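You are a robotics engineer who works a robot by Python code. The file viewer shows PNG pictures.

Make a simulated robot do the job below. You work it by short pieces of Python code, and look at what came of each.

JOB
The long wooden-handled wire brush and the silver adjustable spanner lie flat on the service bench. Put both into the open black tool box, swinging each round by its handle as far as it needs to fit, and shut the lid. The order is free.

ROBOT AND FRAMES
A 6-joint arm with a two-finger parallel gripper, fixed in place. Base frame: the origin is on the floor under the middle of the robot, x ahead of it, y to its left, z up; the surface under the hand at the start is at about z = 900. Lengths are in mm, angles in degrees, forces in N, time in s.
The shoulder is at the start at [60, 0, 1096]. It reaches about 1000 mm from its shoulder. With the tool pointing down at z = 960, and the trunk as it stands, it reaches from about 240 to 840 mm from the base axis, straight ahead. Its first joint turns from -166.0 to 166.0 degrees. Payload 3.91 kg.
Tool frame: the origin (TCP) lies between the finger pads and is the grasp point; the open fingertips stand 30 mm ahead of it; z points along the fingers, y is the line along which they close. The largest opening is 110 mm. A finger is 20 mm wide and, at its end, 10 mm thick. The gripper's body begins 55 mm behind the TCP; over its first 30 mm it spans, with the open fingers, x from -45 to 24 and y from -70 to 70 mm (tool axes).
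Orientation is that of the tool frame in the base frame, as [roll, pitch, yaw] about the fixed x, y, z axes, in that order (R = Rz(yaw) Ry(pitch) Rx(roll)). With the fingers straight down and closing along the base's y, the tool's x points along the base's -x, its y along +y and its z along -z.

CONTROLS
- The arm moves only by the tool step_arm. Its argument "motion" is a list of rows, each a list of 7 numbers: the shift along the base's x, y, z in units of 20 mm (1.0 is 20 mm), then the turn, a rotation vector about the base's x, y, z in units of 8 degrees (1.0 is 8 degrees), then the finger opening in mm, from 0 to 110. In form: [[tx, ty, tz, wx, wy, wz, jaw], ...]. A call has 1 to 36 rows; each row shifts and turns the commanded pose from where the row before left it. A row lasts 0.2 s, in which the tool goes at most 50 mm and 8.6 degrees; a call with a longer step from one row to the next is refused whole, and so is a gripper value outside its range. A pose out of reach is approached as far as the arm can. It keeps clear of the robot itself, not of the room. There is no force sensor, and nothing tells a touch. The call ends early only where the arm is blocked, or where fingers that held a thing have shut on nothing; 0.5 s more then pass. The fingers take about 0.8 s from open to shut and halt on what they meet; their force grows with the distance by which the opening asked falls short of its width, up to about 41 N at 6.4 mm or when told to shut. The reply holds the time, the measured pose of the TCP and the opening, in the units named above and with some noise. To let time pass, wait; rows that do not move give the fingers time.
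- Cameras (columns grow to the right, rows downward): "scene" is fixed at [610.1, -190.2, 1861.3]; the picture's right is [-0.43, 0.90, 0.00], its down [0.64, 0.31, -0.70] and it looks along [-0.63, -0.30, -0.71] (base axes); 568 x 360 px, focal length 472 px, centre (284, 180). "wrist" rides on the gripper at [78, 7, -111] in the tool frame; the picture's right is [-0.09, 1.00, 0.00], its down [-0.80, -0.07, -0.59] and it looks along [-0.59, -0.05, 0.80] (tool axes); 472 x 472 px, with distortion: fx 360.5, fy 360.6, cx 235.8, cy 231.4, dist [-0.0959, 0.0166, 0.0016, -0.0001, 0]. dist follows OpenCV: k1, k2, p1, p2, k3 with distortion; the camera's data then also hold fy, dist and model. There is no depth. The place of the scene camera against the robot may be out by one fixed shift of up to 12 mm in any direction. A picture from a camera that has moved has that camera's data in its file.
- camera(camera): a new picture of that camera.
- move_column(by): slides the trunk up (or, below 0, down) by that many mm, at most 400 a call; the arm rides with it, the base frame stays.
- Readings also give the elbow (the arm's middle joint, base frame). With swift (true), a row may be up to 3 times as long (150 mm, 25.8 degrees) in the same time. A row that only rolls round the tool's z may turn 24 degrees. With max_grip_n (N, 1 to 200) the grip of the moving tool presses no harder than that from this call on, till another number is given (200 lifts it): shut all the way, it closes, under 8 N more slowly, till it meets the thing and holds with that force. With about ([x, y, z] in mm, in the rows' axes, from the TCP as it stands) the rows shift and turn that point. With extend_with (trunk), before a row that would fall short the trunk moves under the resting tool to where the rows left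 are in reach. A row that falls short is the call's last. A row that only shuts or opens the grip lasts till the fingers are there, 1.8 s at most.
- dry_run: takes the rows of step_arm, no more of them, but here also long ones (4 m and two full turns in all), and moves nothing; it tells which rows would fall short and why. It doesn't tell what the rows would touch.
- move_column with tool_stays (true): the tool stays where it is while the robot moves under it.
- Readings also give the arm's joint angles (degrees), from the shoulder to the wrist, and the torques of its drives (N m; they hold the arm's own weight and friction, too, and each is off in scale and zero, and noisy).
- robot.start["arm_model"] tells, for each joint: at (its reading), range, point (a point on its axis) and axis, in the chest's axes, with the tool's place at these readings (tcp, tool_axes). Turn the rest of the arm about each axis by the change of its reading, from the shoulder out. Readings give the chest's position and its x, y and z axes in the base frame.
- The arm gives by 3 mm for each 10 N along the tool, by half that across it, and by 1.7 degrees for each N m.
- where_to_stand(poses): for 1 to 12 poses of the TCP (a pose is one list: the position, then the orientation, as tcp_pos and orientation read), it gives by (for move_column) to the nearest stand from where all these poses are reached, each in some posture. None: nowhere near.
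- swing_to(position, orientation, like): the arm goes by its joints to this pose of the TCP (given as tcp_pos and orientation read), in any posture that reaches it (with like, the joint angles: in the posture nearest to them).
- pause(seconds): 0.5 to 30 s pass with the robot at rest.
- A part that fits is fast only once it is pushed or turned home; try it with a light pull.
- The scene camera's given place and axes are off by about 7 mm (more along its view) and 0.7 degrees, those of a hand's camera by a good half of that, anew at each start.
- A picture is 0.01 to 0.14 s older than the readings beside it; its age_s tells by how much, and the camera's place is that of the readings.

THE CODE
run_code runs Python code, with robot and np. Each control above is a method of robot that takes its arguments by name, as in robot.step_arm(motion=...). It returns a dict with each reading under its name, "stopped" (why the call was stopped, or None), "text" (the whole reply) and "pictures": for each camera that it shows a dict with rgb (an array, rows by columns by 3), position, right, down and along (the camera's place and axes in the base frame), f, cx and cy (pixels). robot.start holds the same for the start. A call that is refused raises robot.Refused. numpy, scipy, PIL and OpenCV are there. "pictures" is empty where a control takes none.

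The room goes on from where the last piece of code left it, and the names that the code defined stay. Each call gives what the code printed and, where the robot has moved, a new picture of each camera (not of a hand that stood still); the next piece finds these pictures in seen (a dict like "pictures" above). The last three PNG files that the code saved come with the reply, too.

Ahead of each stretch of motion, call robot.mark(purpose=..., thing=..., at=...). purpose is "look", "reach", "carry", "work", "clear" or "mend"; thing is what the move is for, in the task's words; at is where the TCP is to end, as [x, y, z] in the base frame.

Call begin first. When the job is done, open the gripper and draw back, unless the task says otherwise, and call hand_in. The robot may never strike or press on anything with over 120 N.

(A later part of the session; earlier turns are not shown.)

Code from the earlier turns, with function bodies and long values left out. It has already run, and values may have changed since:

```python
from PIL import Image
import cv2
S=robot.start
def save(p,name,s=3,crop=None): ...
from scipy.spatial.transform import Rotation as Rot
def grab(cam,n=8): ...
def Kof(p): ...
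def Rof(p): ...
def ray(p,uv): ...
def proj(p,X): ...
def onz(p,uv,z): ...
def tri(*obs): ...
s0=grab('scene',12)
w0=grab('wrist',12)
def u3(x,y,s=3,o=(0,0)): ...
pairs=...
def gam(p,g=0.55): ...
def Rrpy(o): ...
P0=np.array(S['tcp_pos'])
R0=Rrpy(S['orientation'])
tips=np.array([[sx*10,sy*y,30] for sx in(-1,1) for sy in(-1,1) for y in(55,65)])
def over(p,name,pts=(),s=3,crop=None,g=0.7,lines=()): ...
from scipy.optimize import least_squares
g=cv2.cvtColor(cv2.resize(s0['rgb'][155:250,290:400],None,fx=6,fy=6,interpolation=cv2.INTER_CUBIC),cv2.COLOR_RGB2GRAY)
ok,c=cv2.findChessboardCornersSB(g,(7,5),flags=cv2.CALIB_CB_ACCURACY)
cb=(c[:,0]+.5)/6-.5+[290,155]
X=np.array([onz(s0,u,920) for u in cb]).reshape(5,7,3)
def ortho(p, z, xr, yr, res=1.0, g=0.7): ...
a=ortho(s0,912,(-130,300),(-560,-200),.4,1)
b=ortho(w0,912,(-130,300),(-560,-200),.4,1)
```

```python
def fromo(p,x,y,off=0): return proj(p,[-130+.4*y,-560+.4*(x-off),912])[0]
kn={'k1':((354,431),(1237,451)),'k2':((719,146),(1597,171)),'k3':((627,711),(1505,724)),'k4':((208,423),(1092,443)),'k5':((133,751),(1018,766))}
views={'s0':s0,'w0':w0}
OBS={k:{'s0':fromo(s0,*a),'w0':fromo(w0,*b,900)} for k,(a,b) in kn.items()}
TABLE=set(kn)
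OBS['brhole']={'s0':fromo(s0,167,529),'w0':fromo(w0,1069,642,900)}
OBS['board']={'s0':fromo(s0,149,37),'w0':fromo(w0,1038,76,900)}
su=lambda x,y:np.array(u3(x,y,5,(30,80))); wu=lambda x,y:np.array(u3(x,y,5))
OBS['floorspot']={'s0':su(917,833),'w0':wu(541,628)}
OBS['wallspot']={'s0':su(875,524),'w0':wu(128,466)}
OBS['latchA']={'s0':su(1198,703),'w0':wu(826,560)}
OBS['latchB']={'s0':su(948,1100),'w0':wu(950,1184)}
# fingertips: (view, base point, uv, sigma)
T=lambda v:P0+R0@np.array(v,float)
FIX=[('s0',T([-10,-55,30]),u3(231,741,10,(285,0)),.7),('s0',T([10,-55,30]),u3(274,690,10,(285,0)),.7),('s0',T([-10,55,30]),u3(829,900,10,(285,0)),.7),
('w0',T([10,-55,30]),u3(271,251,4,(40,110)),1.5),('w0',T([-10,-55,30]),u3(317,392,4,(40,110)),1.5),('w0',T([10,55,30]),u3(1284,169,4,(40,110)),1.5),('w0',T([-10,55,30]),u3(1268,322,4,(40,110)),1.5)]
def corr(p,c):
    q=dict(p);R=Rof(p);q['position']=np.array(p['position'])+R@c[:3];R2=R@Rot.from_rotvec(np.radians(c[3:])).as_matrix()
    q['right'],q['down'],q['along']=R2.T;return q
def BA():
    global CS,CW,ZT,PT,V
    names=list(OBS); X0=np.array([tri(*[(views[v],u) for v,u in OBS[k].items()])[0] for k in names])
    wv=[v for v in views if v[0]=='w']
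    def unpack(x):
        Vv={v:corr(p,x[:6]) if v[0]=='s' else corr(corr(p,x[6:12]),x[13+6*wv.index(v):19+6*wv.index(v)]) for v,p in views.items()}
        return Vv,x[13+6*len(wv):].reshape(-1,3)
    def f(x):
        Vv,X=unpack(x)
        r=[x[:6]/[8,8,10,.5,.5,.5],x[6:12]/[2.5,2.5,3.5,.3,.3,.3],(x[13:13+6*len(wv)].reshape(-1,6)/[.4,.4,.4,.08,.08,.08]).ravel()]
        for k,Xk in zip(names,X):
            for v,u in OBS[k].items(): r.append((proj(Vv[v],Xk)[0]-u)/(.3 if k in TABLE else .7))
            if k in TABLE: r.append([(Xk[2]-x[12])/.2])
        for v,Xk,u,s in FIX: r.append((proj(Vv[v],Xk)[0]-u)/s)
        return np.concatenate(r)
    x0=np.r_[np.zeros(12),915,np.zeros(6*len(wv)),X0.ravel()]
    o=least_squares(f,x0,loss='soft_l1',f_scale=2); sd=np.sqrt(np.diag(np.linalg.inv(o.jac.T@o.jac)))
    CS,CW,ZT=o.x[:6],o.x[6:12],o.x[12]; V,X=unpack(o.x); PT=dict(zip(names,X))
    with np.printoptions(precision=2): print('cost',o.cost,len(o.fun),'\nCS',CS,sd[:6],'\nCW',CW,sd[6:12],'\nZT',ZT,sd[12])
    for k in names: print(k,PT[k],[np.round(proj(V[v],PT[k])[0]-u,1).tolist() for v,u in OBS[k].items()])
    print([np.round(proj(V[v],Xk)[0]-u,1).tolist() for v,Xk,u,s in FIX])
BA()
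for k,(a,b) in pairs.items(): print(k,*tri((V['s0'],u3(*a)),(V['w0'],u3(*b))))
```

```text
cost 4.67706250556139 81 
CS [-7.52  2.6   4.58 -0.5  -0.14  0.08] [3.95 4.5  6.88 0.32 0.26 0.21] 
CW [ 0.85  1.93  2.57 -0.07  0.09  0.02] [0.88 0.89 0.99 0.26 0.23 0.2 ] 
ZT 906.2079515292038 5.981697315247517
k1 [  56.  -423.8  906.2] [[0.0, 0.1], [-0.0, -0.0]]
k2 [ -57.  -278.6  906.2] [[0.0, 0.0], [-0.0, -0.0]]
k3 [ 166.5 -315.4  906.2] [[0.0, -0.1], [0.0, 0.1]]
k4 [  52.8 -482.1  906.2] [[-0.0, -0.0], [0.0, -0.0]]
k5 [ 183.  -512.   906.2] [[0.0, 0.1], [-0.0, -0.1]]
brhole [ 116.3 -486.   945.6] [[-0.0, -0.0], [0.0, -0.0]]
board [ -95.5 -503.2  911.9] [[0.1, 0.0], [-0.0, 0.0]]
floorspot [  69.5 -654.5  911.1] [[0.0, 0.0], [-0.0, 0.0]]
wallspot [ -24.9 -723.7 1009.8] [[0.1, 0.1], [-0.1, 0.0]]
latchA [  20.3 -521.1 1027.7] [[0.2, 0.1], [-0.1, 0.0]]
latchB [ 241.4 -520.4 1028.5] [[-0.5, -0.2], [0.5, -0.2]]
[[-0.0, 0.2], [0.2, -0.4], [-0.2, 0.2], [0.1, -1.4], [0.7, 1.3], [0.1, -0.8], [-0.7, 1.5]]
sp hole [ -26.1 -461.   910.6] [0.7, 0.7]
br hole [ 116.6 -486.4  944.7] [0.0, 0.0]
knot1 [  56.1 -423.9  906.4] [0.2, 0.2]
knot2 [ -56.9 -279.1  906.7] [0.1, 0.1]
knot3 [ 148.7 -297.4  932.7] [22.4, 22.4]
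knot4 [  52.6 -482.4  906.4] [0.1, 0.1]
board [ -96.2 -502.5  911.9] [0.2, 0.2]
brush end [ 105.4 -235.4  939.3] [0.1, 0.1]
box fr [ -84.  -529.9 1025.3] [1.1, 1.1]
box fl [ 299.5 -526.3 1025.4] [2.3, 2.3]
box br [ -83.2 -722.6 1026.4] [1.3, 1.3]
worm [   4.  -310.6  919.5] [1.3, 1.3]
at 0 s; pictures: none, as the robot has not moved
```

```python
sc=V['s0'];wc=V['w0']
for n,u in {'rim back +x':(440,1025),'rim front +x':(850,1222),'rim front -x':(1282,545),'rim back -x':(937,423),'+x side':(640,1127),'-x side':(1100,480),'front':(1090,862),'back':(700,710),'hinge1a':(520,905),'hinge1b':(578,835),'hinge2a':(810,557),'hinge2b':(853,505)}.items(): print(n,onz(sc,su(*u),1026))
for n,u in {'hinge a':(88,505),'hinge b':(143,637),'back':(230,850),'front':(860,770),'-x':(400,200),'+x':(700,1328)}.items(): print('w',n,onz(wc,wu(*u),1026))
print('hinge',tri((sc,su(853,505)),(wc,wu(88,505))),tri((sc,su(810,557)),(wc,wu(143,637))))
def onx(p,uv,x):
    o,d=ray(p,uv); return o+d*(x-o[0])/d[0]
def ony(p,uv,y):
    o,d=ray(p,uv); return o+d*(y-o[1])/d[1]
for n,u,x in [('latch+ a',(292,535),241),('latch- a',(655,192),20),('latch+ a back',(235,520),241),('latch- a back',(598,182),20),('lid +x rim',(190,735),303),('lid +x rim low',(385,985),303),('lid +x rim corner',(160,665),300),('lid +x top corner',(88,645),300),('lid +x top low',(320,975),300),('lid -x rim',(795,125),-88),('lid -x rim low',(915,395),-88),('lid -x corner',(770,78),-85),('lid -x top',(690,78),-85)]:
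    X=onx(sc,su(*u),x); d=X[1:]-[-730,1026]; print(n,X,np.linalg.norm(d).round(1),np.degrees(np.arctan2(d[1],d[0])).round(1))
print('bench back',onz(sc,su(1010,160),906),onz(sc,su(100,1180),906))
for z in (1400,1450,1500,1550,1600): print('shelf',z,onz(sc,u3(0,200),z),onz(sc,u3(320,0),z))
save(gam(s0,.5),'a.png',10,(40,85,190,235))
```

```text
rim back +x [ 299.7 -722.7 1026. ]
rim front +x [ 300.6 -526.9 1026. ]
rim front -x [ -85.4 -529.9 1026. ]
rim back -x [ -86.3 -723.7 1026. ]
+x side [ 302.2 -622.5 1026. ]
-x side [ -86.2 -629.9 1026. ]
front [ 116.6 -524.4 1026. ]
back [ 119.5 -723.2 1026. ]
hinge1a [ 239.2 -730.1 1026. ]
hinge1b [ 199.4 -730.3 1026. ]
hinge2a [  19.1 -730.5 1026. ]
hinge2b [ -19.1 -730.7 1026. ]
w hinge a [ -19.3 -730.1 1026. ]
w hinge b [  20.6 -729.5 1026. ]
w back [  91.6 -729.8 1026. ]
w front [  85.4 -523.7 1026. ]
w -x [ -85.4 -613.7 1026. ]
w +x [ 303.  -627.5 1026. ]
hinge (array([ -19.2, -730.5, 1025.8]), [0.3, 0.3]) (array([  20.2, -729.1, 1027.4]), [0.4, 0.4])
latch+ a [ 241.  -770.1 1236.7] 214.4 100.8
latch- a [  20.  -771.8 1234.1] 212.2 101.3
latch+ a back [ 241.  -799.1 1231.4] 216.7 108.6
latch- a back [  20.  -802.5 1229. ] 215.5 109.6
lid +x rim [ 303.  -782.4 1184.9] 167.3 108.3
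lid +x rim low [ 303.  -740.3 1048.2] 24.5 114.9
lid +x rim corner [ 300.  -783.6 1220.3] 201.6 105.4
lid +x top corner [ 300.  -821.5 1212.1] 207.3 116.2
lid +x top low [ 300.  -786.8 1019.9] 57.1 -173.9
lid -x rim [ -88.  -780.9 1192.6] 174.2 107.0
lid -x rim low [ -88.  -736.1 1039. ] 14.3 115.1
lid -x corner [ -85.  -787.8 1218.8] 201.3 106.7
lid -x top [ -85.  -835.1 1204.2] 206.8 120.5
bench back [-419.1 -885.3  906. ] [ 381.  -882.4  906. ]
shelf 1400 [ 180.6 -960.6 1400. ] [-103.3 -963.6 1400. ]
shelf 1450 [ 227.9 -876.9 1450. ] [ -24.9 -879.7 1450. ]
shelf 1500 [ 275.2 -793.3 1500. ] [  53.5 -795.7 1500. ]
shelf 1550 [ 322.5 -709.7 1550. ] [ 131.9 -711.7 1550. ]
shelf 1600 [ 369.8 -626.1 1600. ] [ 210.3 -627.8 1600. ]
at 0 s; pictures: a.png
```

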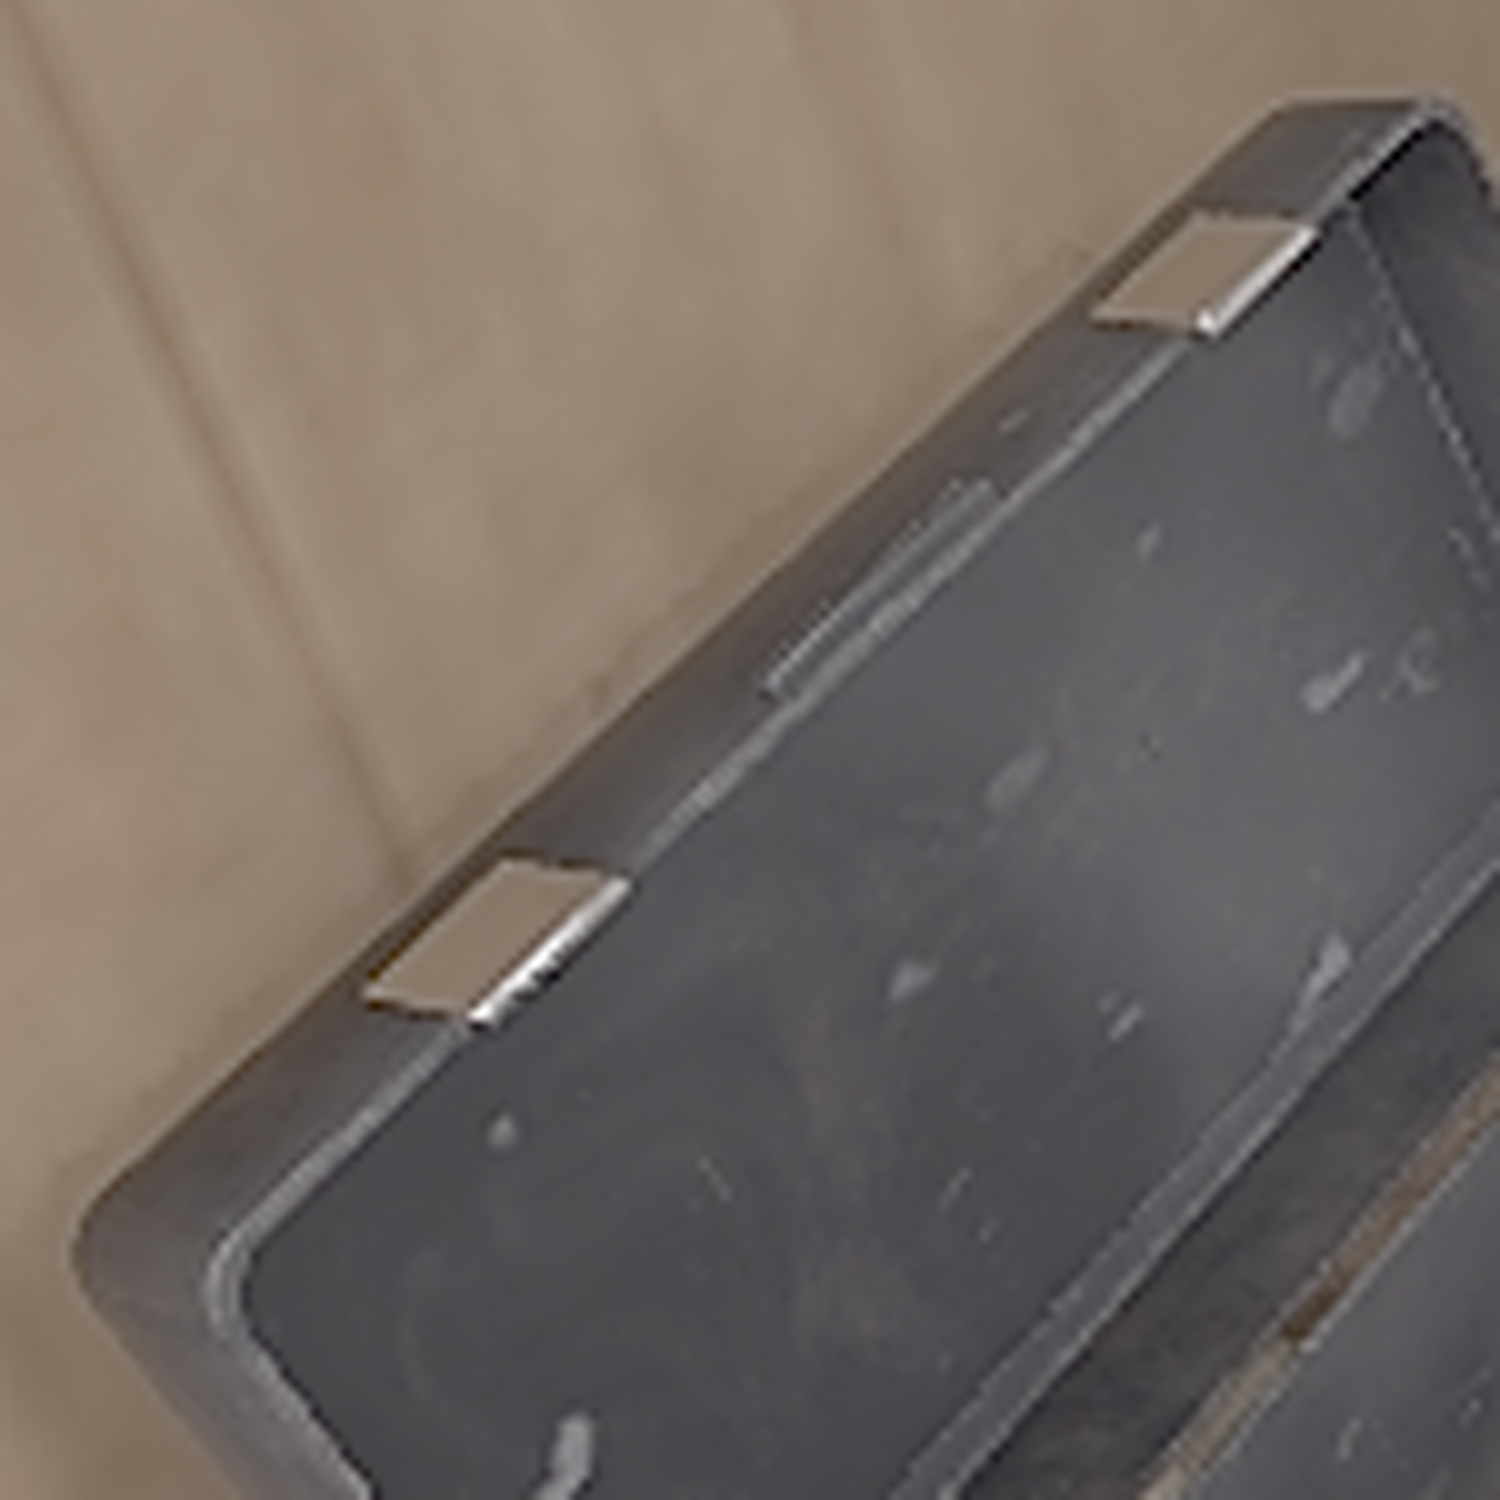

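```python
def oz(x,y,z): return onz(wc,fromo(w0,x,y,900),z)
a=oz(1146,247,913); b=oz(1455,314,913); print('spanner',a,b,np.degrees(np.arctan2(*(b-a)[1::-1])),oz(1628,350,915))
a2=oz(1069,638,942); b2=oz(1700,604,942); print('brush',a2,b2,np.degrees(np.arctan2(*(b2-a2)[1::-1])),oz(1365,622,942),oz(1040,640,938),oz(1733,603,938))
def Rdown(yaw): return Rrpy([180,0,yaw])
last=dict(S)
def cur(): return np.array(last['tcp_pos'],float),Rrpy(last['orientation'])
def rows_from(poses,P=None,R=None):
    if P is None: P,R=cur()
    rows=[]
    for p,r,j in poses:
        rows.append([*((np.array(p)-P)/20),*(np.degrees(Rot.from_matrix(r@R.T).as_rotvec())/8),float(j)]);P,R=np.array(p),r
    return [[float(v) for v in r] for r in rows]
def ease(n,a=.25):
    t=np.linspace(0,1,401);v=np.minimum(1,np.minimum(t,1-t)/a);v=np.sin(v*np.pi/2);s=np.cumsum(v);s=(s-s[0])/(s[-1]-s[0])
    return np.interp(np.arange(1,n+1)/n,t,s)
def slerp(Ra,Rb,s): return Rot.from_rotvec(Rot.from_matrix(Rb@Ra.T).as_rotvec()*s).as_matrix()@Ra
def bez(C,s):
    C=[np.array(c,float) for c in C]
    while len(C)>1: C=[(1-s)*a+s*b for a,b in zip(C[:-1],C[1:])]
    return C[0]
def line(p,r,j,n,j0=None,via=()):
    P,R=cur(); j0=j if j0 is None else j0
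    return [(bez([P,*via,p],s),slerp(R,r,s),j0+(j-j0)*s) for s in ease(n)]
def chk(rows):
    r=np.array(rows);print(len(r),'rows; max step',(20*np.linalg.norm(r[:,:3],axis=1)).max().round(1),'max turn',(8*np.linalg.norm(r[:,3:6],axis=1)).max().round(1))
def go(poses,**k):
    global last
    rows=rows_from(poses);chk(rows);last=robot.step_arm(motion=rows,**k);print(last['text']);return last
gs=a+(b-a)*(-372-a[1])/(b[1]-a[1]);print(gs)
ysp=np.degrees(np.arctan2(*(b-a)[1::-1]))
pl=line([gs[0],gs[1],1030],Rdown(ysp),55,18,110,via=[[gs[0],gs[1],1220]])
chk(rows_from(pl));print(robot.dry_run(motion=rows_from(pl))['text'])
def rpy(R): return [float(v) for v in Rot.from_matrix(R).as_euler('xyz',degrees=True)]
def Rphi(phi,yaw=180): return Rot.from_euler('x',phi-90,degrees=True).as_matrix()@Rdown(yaw)
print(Rphi(60)[:,2])
print(robot.where_to_stand(poses=[[-8,-372,935,180,0,78],[109,-644,940,180,0,0],[112,-390,950,180,0,92],[134,-604,955,180,0,180],[109,-644,1100,180,0,0],[109,-805,1215,*rpy(Rphi(60))],[109,-785,1275,*rpy(Rphi(55))],[109,-500,1060,*rpy(Rphi(35))]])['text'])
```

```text
spanner [ -27.4 -459.9  913. ] [  -0.7 -336.6  913. ] 77.78650061453237 [  13.1 -268.   915. ]
brush [ 116.3 -486.5  942. ] [ 103.4 -246.6  942. ] 93.0897069928538 [ 110.2 -374.   942. ] [ 118.8 -498.2  938. ] [ 104.6 -232.8  938. ]
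[  -8.4 -372.   913. ]
18 rows; max step 27.5 max turn 6.9
every row is in reach
[ 0.  -0.5 -0.9]
by: None
at 0 s; pictures: scene, wrist
```

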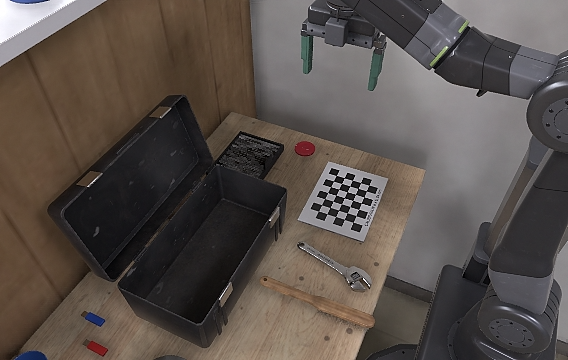

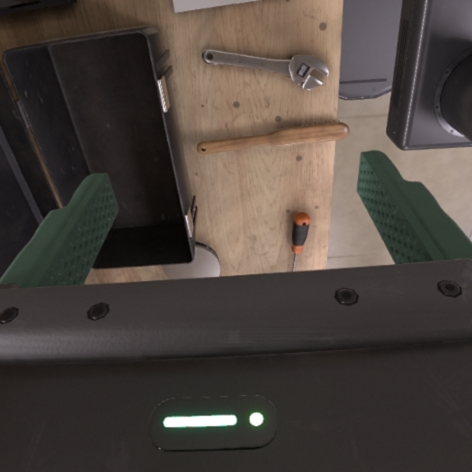

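```python
L=[[-8,-372,935,180,0,78],[109,-644,940,180,0,0],[112,-390,950,180,0,92],[134,-604,955,180,0,180],[109,-644,1100,180,0,0],[109,-805,1215,*rpy(Rphi(60))],[109,-805,1215,*rpy(Rphi(50))],[109,-785,1275,*rpy(Rphi(55))],[109,-785,1275,*rpy(Rphi(45))],[109,-500,1060,*rpy(Rphi(35))],[109,-500,1060,*rpy(Rphi(50))]]
for l in L: print(np.round(l),robot.where_to_stand(poses=[l])['text'])
```

```text
[  -8 -372  935  180    0   78] by: 0.0
[ 109 -644  940  180    0    0] by: 0.0
[ 112 -390  950  180    0   92] by: 0.0
[ 134 -604  955  180    0  180] by: 0.0
[ 109 -644 1100  180    0    0] by: 0.0
[ 109. -805. 1215. -150.    0.  180.] by: None
[ 109. -805. 1215. -140.    0.  180.] by: 0.0
[ 109. -785. 1275. -145.    0.  180.] by: None
[ 109. -785. 1275. -135.    0. -180.] by: 0.0
[ 109. -500. 1060. -125.    0. -180.] by: 0.0
[ 109. -500. 1060. -140.    0.  180.] by: 0.0
at 0 s; pictures: scene, wrist
```

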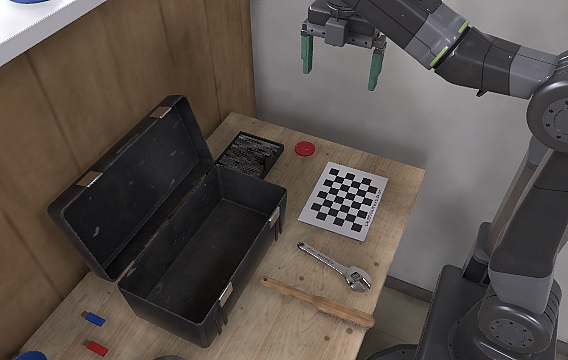

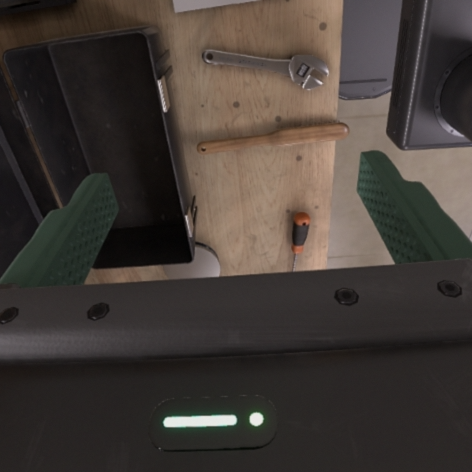

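```python
robot.mark(purpose='reach',thing='silver adjustable spanner',at=[-8.4,-372,937])
go(line([gs[0],gs[1],1000],Rdown(ysp),50,17,110,via=[[gs[0],gs[1],1200]]))
w1=grab('wrist');s1=grab('scene')
save(w1,'a.png',3); 
P1,R1=cur()
def tipsof(j): return np.array([[sx*10,sy*y,30] for sx in(-1,1) for sy in(-1,1) for y in(j/2,j/2+10)])
over(corr(s1,CS),'b.png',P1+tipsof(last['finger_gap'])@R1.T,9,(260,190,400,330))
for k in PT: print(k,(proj(corr(w1,CW),PT[k])[0]+.5)*3-.5)
```

```text
17 rows; max step 31.6 max turn 7.3
time_s: 4.5
tcp_pos: [-7.0, -371.1, 1002.6]
orientation: [-179.8, 0.1, 77.6]
finger_gap: 49.9
joint angles: [90.1, 27.5, 0.0, 108.2, -0.3, 44.3, 12.5]
joint torques: [0.88, -14.0, 0.51, -3.58, -0.56, 0.2, 0.18]
elbow: [60.6, -155.5, 1500.4]
joints allow a turn about the tool's z of: [160.0, -180.0]
trunk travel left (down, up): [-511.0, 29.0]
chest position: [-0.7, -0.6, 1096.4]
chest axes: [[1.0, 0.0, 0.0006], [0.0, 1.0, 0.0012], [-0.0006, -0.0012, 1.0]]
k1 [1068.4  520.5]
k2 [255.9 -47.7]
k3 [1670.1 -242.7]
k4 [1081.4  728.7]
k5 [1597.7  696.7]
brhole [1425.3  787.2]
board [548.3 924.7]
floorspot [1179.4 1110. ]
wallspot [ 982.3 1540.5]
latchA [1094.4 1332.6]
latchB [2466.9 1108.3]
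at 4 s; pictures: scene, wrist, a.png, b.png
```

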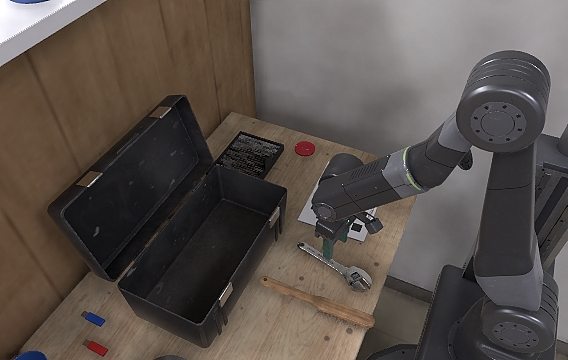

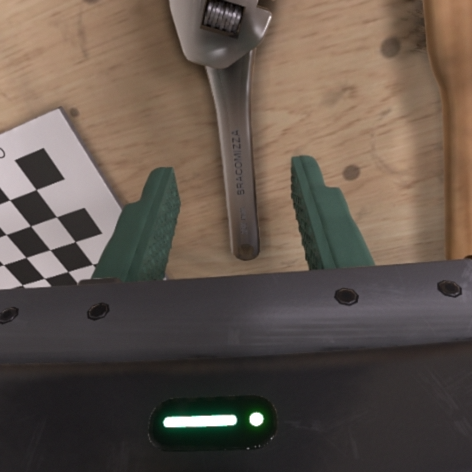

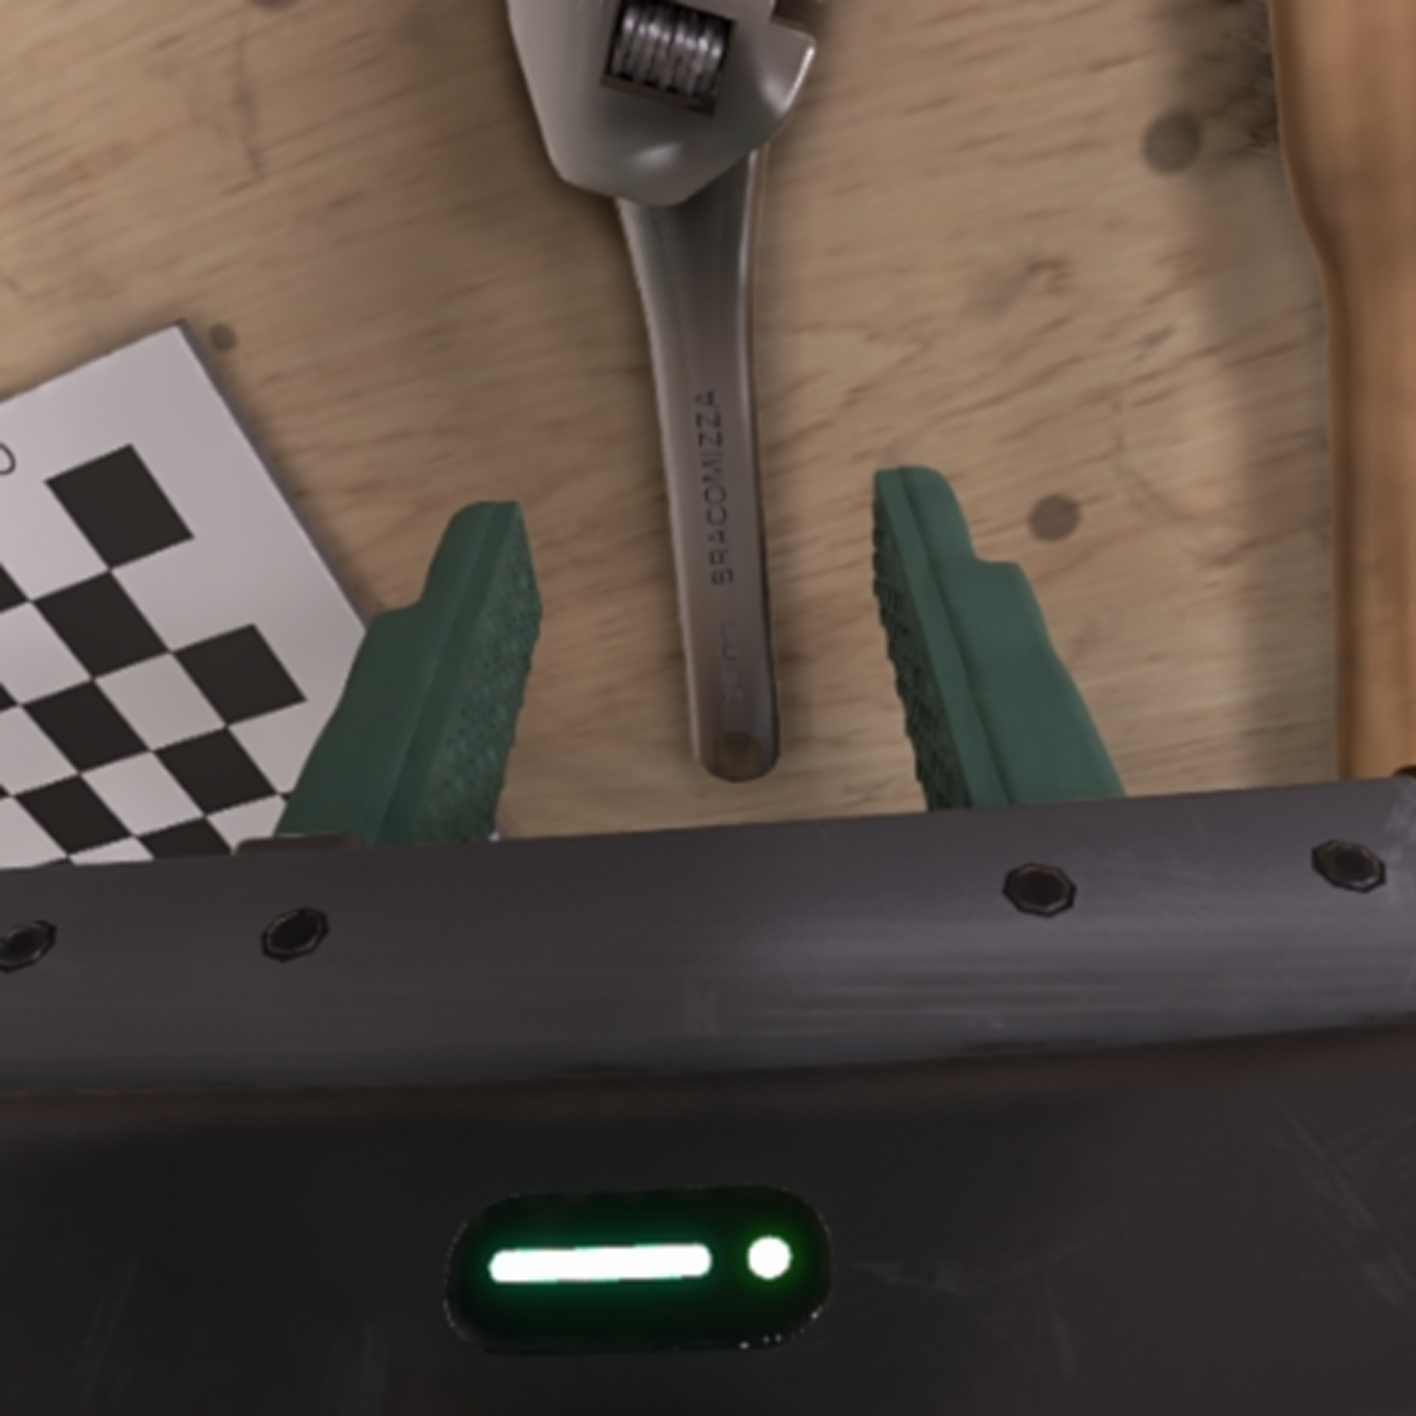

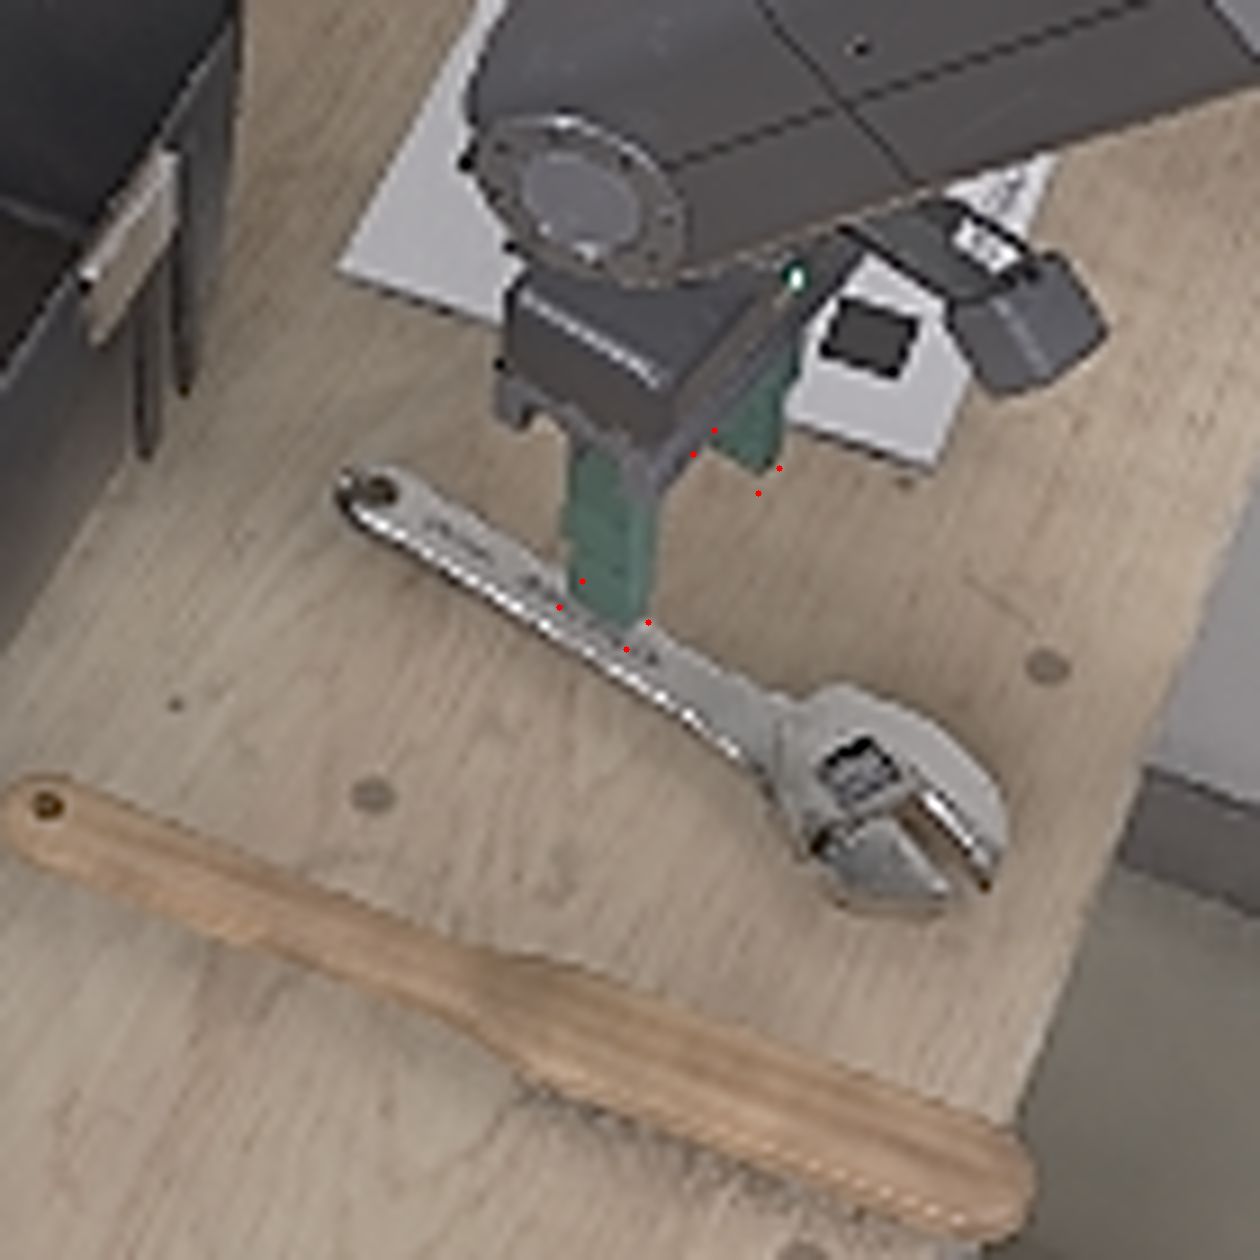

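```python
views['w1']=w1
U=lambda x,y:np.array(u3(x,y))
OBS['k1']['w1']=U(1054,517)
OBS['k6']={'w0':fromo(w0,1413,528,900),'w1':U(1171,143)};TABLE.add('k6')
OBS['k7']={'s0':fromo(s0,583,42),'w1':U(223,337)}
gw=cv2.cvtColor(w1['rgb'],cv2.COLOR_RGB2GRAY)
cc=cv2.cornerSubPix(gw,np.array([U(*q) for q in [(111,569),(171,650),(227,723),(33,600),(93,678),(152,750),(19,703),(78,772),(133,835)]],np.float32).reshape(-1,1,2),(4,4),(-1,-1),(3,50,.001))[:,0]
cbX=np.array([onz(sc,u,910) for u in cb])
for i,u in enumerate(cc):
    X=onz(corr(w1,CW),u,910);d=np.linalg.norm(cbX-X,axis=1);OBS['cb%d'%i]={'s0':cb[d.argmin()],'w1':u.astype(float)};print(d.min().round(1),end=' ')
T1=lambda v:P1+R1@np.array(v,float)
FIX+=[('w1',T1([10,-25,30]),U(517,501),1.5),('w1',T1([-10,-25,30]),U(543,606),1.5),('w1',T1([10,25,30]),U(876,470),1.5),('w1',T1([-10,25,30]),U(875,580),1.5)]
BA()
```

```text
4.0 4.2 4.4 5.1 4.9 5.0 5.6 5.8 5.8 cost 14.830805312188529 142 
CS [-5.71  0.37 -2.29 -0.72 -0.36  0.27] [3.56 3.84 3.35 0.21 0.2  0.17] 
CW [ 2.63  2.06  2.1   0.13 -0.19 -0.04] [0.6  0.51 0.93 0.11 0.15 0.18] 
ZT 897.5207034525015 1.6359149967406532
k1 [  56.3 -426.4  897.5] [[0.1, 0.1], [0.0, -0.1], [0.0, 0.0]]
k2 [ -57.8 -279.2  897.5] [[0.1, -0.0], [-0.1, 0.0]]
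k3 [ 168.1 -316.9  897.5] [[-0.1, -0.1], [0.1, 0.1]]
k4 [  53.  -485.7  897.5] [[-0.0, 0.0], [0.0, -0.0]]
k5 [ 184.7 -516.3  897.5] [[-0.0, 0.1], [-0.0, -0.1]]
brhole [ 117.2 -489.5  938.1] [[-0.0, -0.0], [0.0, -0.0]]
board [ -97.3 -506.9  902.5] [[0.1, 0.0], [-0.1, 0.0]]
floorspot [  69.7 -660.7  902.7] [[-0.0, -0.0], [0.0, -0.0]]
wallspot [ -25.9 -730.3 1003.5] [[0.0, 0.0], [-0.0, 0.0]]
latchA [  20.2 -524.4 1021.8] [[0.2, 0.1], [-0.1, 0.0]]
latchB [ 243.4 -524.  1022.7] [[-0.5, -0.2], [0.4, -0.2]]
k6 [  87.8 -354.9  897.5] [[-0.2, 0.0], [-0.0, -0.0]]
k7 [ -99.  -334.8  897.6] [[-0.2, -0.1], [-0.0, -0.1]]
cb0 [-150.8 -372.2  902.8] [[0.0, -0.0], [0.0, -0.0]]
cb1 [-149.  -395.7  903.9] [[-0.0, 0.0], [-0.0, 0.0]]
cb2 [-147.8 -419.3  904.3] [[-0.0, 0.1], [-0.0, 0.0]]
cb3 [-171.8 -372.   906. ] [[-0.1, 0.1], [-0.0, 0.0]]
cb4 [-173.1 -396.7  903.6] [[-0.0, 0.0], [-0.0, 0.0]]
cb5 [-171.9 -420.5  903.9] [[-0.0, 0.1], [-0.0, 0.0]]
cb6 [-196.8 -397.5  903.7] [[-0.0, 0.0], [-0.0, 0.0]]
cb7 [-196.  -421.4  903.7] [[-0.1, 0.1], [-0.0, 0.0]]
cb8 [-196.1 -446.   902.7] [[-0.0, 0.0], [-0.0, 0.0]]
[[0.2, 0.2], [0.4, -0.3], [-0.4, -0.0], [-0.1, -0.9], [0.5, 1.7], [-1.0, -0.2], [-1.5, 2.1], [1.6, -3.2], [1.0, 1.7], [0.0, -2.3], [0.4, 2.2]]
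at 4 s; pictures: none, as the robot has not moved
```

```python
w=V['w1']
E=[((693,740),(779,740)),((676,550),(765,550)),((659,400),(757,400)),((643,300),(753,300))]
M=[]
for l,r in E:
    A,B=onz(w,U(*l),905),onz(w,U(*r),905);M.append((A+B)/2);print(M[-1],np.linalg.norm(A-B).round(1))
M=np.array(M);k=np.polyfit(M[:,1],M[:,0],1);ysp=90-np.degrees(np.arctan(k[0]));gs=np.array([np.polyval(k,-372),-372]);print(gs,ysp)
go(line([*gs,946],Rdown(ysp),40,4,50))
w2=grab('wrist');s2=grab('scene');P2,R2=cur()
save(w2,'a.png',3)
over(corr(s2,CS),'b.png',P2+tipsof(last['finger_gap'])@R2.T,9,(260,190,400,330))
for k in PT: print(k,(proj(corr(w2,CW),PT[k])[0]+.5)*3-.5)
```

```text
[ -27.7 -460.3  905. ] 21.1
[ -15.9 -408.8  905. ] 19.3
[  -8.3 -375.6  905. ] 19.6
[  -4.1 -356.   905. ] 20.9
[  -7.6 -372. ] 77.22877340923793
4 rows; max step 17.3 max turn 0.1
time_s: 5.6
tcp_pos: [-9.1, -371.4, 945.6]
orientation: [180.0, 0.0, 77.6]
finger_gap: 39.9
joint angles: [90.4, 35.2, 0.0, 110.2, 0.2, 34.4, 11.8]
joint torques: [0.31, -16.05, 0.26, -1.65, -0.42, 0.12, 0.2]
elbow: [61.9, -202.9, 1475.4]
joints allow a turn about the tool's z of: [160.0, -180.0]
trunk travel left (down, up): [-511.0, 29.0]
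chest position: [-0.8, -0.9, 1096.4]
chest axes: [[1.0, 0.0, 0.0006], [0.0, 1.0, 0.0015], [-0.0006, -0.0015, 1.0]]
k1 [1136.3  655.4]
k2 [118.  -23.8]
k3 [1981.6 -298.8]
k4 [1140.3  879.4]
k5 [1730.7  835.9]
brhole [1556.9  974.9]
board [ 523.9 1082.5]
floorspot [1229.2 1256.5]
wallspot [1011.2 1736.6]
latchA [1171.1 1664.2]
latchB [3885.5 1788. ]
k6 [1311.7  204.7]
k7 [ 96.5 447.4]
cb0 [-20.1 718.8]
cb1 [ 61.2 810.3]
cb2 [134.8 890.5]
cb3 [-112.6  754.7]
cb4 [-27.3 837.7]
cb5 [ 49.1 914.5]
cb6 [-109.1  863.7]
cb7 [-31.7 936.6]
cb8 [  39.6 1000.6]
at 6 s; pictures: scene, wrist, a.png, b.png
```

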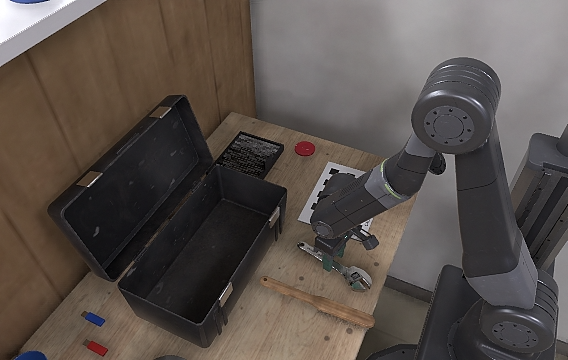

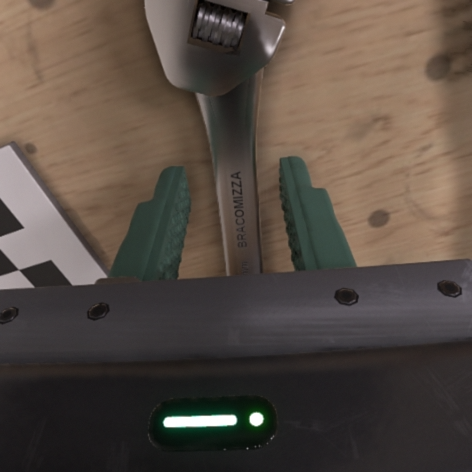

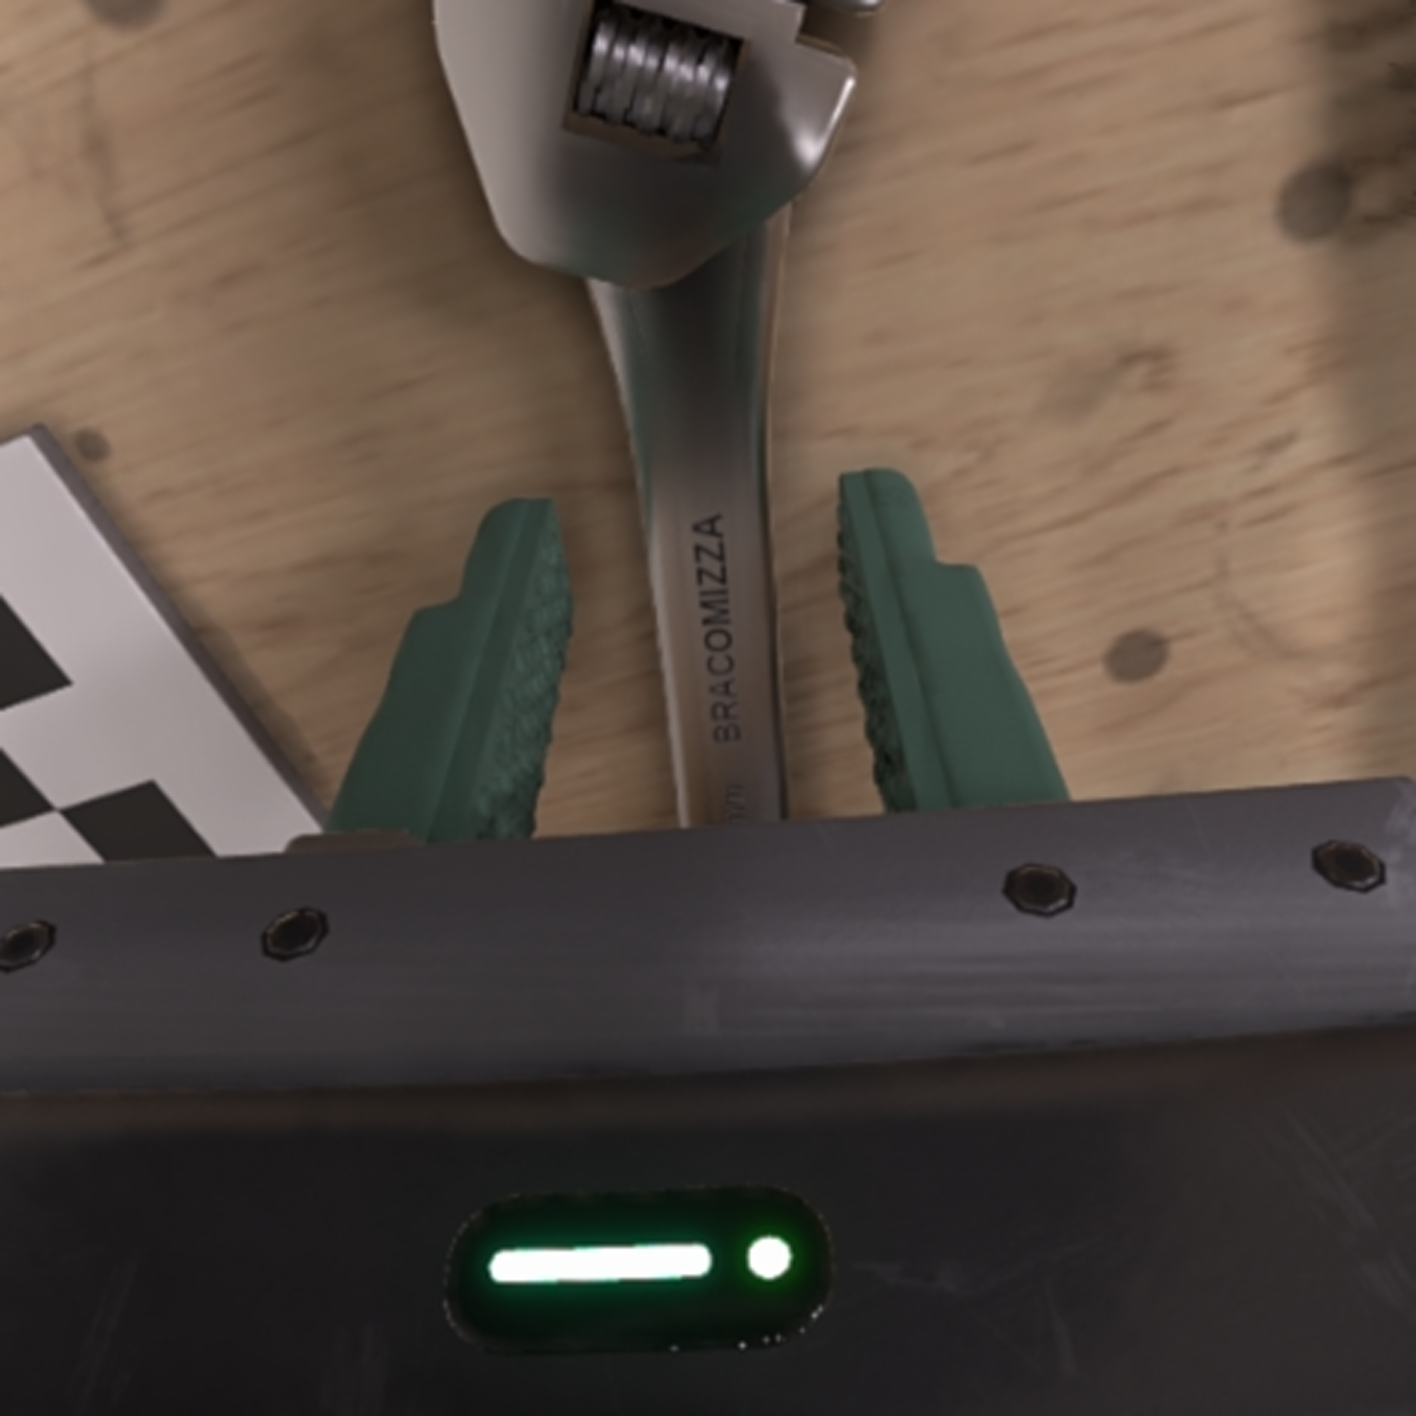

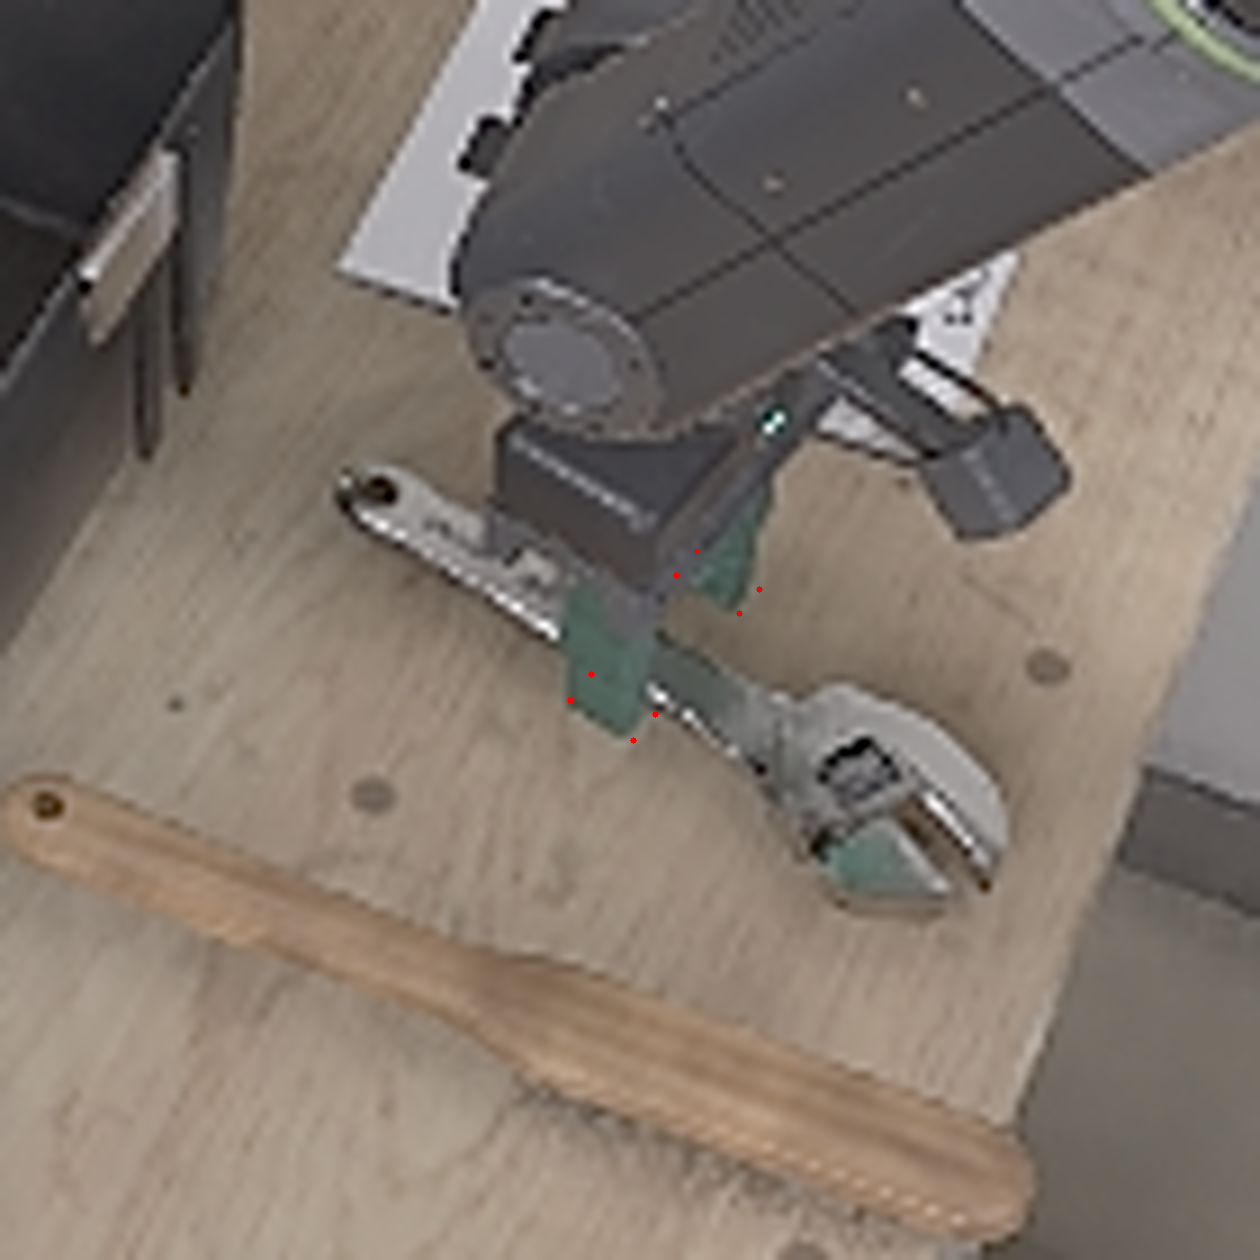

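```python
views['w2']=w2
OBS['k1']['w2']=U(1136,655);OBS['k6']['w2']=U(1314,203);OBS['k7']['w2']=U(92,444);TABLE.add('k7');OBS['cb1']['w2']=U(57,808)
OBS['txtA']={'w1':U(707,391),'w2':U(708,517)};OBS['txtB']={'w1':U(722,584),'w2':U(728,741)};OBS['headc']={'w1':U(602,86),'w2':U(563,127)}
BA()
w=V['w2']
for l,r in [((676,800),(787,800)),((656,630),(778,630)),((640,500),(772,500))]:
    A,B=onz(w,U(*l),905),onz(w,U(*r),905);print((A+B)/2,np.linalg.norm(A-B).round(1),((A+B)/2-P2)@R2)
```

```text
cost 17.017338062566616 169 
CS [-5.42 -0.1  -1.25 -0.74 -0.36  0.25] [3.45 3.69 3.01 0.2  0.2  0.16] 
CW [ 2.67  2.12  2.22  0.12 -0.17 -0.03] [0.54 0.47 0.92 0.11 0.15 0.18] 
ZT 898.1668925080394 1.3269160818935621
k1 [  56.1 -426.1  898.1] [[0.2, 0.1], [0.1, -0.1], [-0.0, 0.1], [0.1, 0.0]]
k2 [ -57.8 -279.2  898.2] [[0.1, -0.0], [-0.1, 0.0]]
k3 [ 167.9 -316.8  898.1] [[-0.1, -0.1], [0.1, 0.1]]
k4 [  53.  -485.4  898.2] [[-0.0, -0.0], [0.0, -0.0]]
k5 [ 184.5 -515.9  898.2] [[-0.0, 0.1], [-0.0, -0.1]]
brhole [ 117.1 -489.2  938.6] [[-0.0, -0.0], [0.0, -0.0]]
board [ -97.2 -506.6  903. ] [[0.1, 0.0], [-0.1, 0.0]]
floorspot [  69.6 -660.3  903.2] [[-0.0, -0.0], [0.0, -0.0]]
wallspot [ -25.9 -729.8 1003.8] [[0.0, 0.0], [-0.0, 0.0]]
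latchA [  20.2 -524.1 1022.2] [[0.2, 0.1], [-0.1, 0.0]]
latchB [ 243.1 -523.7 1023.2] [[-0.5, -0.2], [0.4, -0.2]]
k6 [  87.8 -354.7  898.2] [[-0.2, 0.0], [0.1, 0.0], [-0.1, -0.1]]
k7 [ -98.8 -334.5  898.2] [[-0.1, -0.0], [-0.1, -0.1], [0.1, 0.1]]
cb0 [-152.2 -372.5  901.1] [[-0.0, 0.0], [-0.0, 0.0]]
cb1 [-149.3 -395.6  903.7] [[0.1, 0.1], [-0.1, -0.0], [0.1, 0.0]]
cb2 [-148.4 -419.4  903.7] [[-0.0, 0.1], [-0.0, 0.0]]
cb3 [-173.6 -372.4  904.2] [[-0.1, 0.1], [-0.0, 0.0]]
cb4 [-174.2 -397.   902.5] [[-0.0, 0.0], [-0.0, 0.0]]
cb5 [-172.7 -420.7  903.2] [[-0.0, 0.1], [-0.0, 0.0]]
cb6 [-198.  -397.8  902.6] [[-0.0, 0.0], [-0.0, 0.0]]
cb7 [-196.9 -421.7  902.9] [[-0.1, 0.1], [-0.0, 0.0]]
cb8 [-196.8 -446.1  902.1] [[-0.0, 0.0], [-0.0, 0.0]]
txtA [  -7.5 -372.6  908.1] [[0.1, -0.0], [-0.1, 0.0]]
txtB [ -17.4 -415.5  907.7] [[0.3, -0.0], [-0.3, 0.0]]
headc [  -8.4 -315.1  906.9] [[-0.4, -0.3], [0.3, 0.2]]
[[0.2, 0.2], [0.4, -0.4], [-0.4, -0.0], [-0.3, -1.0], [0.3, 1.7], [-1.0, -0.4], [-1.5, 2.0], [1.7, -3.1], [1.2, 1.7], [-0.0, -2.3], [0.4, 2.2]]
[ -21.4 -431.4  905. ] 20.8 [-61.3   0.9  40.6]
[ -12.8 -394.5  905. ] 20.3 [-23.3   1.4  40.6]
[  -7.3 -371.2  905. ] 20.3 [ 0.6  1.7 40.6]
at 6 s; pictures: none, as the robot has not moved
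```

```python
g1=np.array([-7.5,-371.5,930.7]);Rg=Rdown(77.3)
pl=line(g1,Rg,32,3,40)+[(g1,Rg,0)]
go(pl)
Pg,Rg1=cur();w3=grab('wrist',3)
```

```text
4 rows; max step 6.1 max turn 0.1
time_s: 7.0
tcp_pos: [-6.0, -372.2, 930.2]
orientation: [179.9, 0.0, 77.0]
finger_gap: 20.3
joint angles: [90.2, 37.4, 0.0, 110.4, 0.4, 32.1, 12.3]
joint torques: [1.39, -15.29, 0.41, -1.85, -0.53, 0.02, 0.16]
elbow: [59.8, -221.5, 1472.5]
joints allow a turn about the tool's z of: [160.0, -180.0]
trunk travel left (down, up): [-511.0, 29.0]
chest position: [-0.6, -0.6, 1096.4]
chest axes: [[1.0, 0.0001, 0.0005], [-0.0001, 1.0, 0.0013], [-0.0005, -0.0013, 1.0]]
at 7 s; pictures: scene, wrist
```

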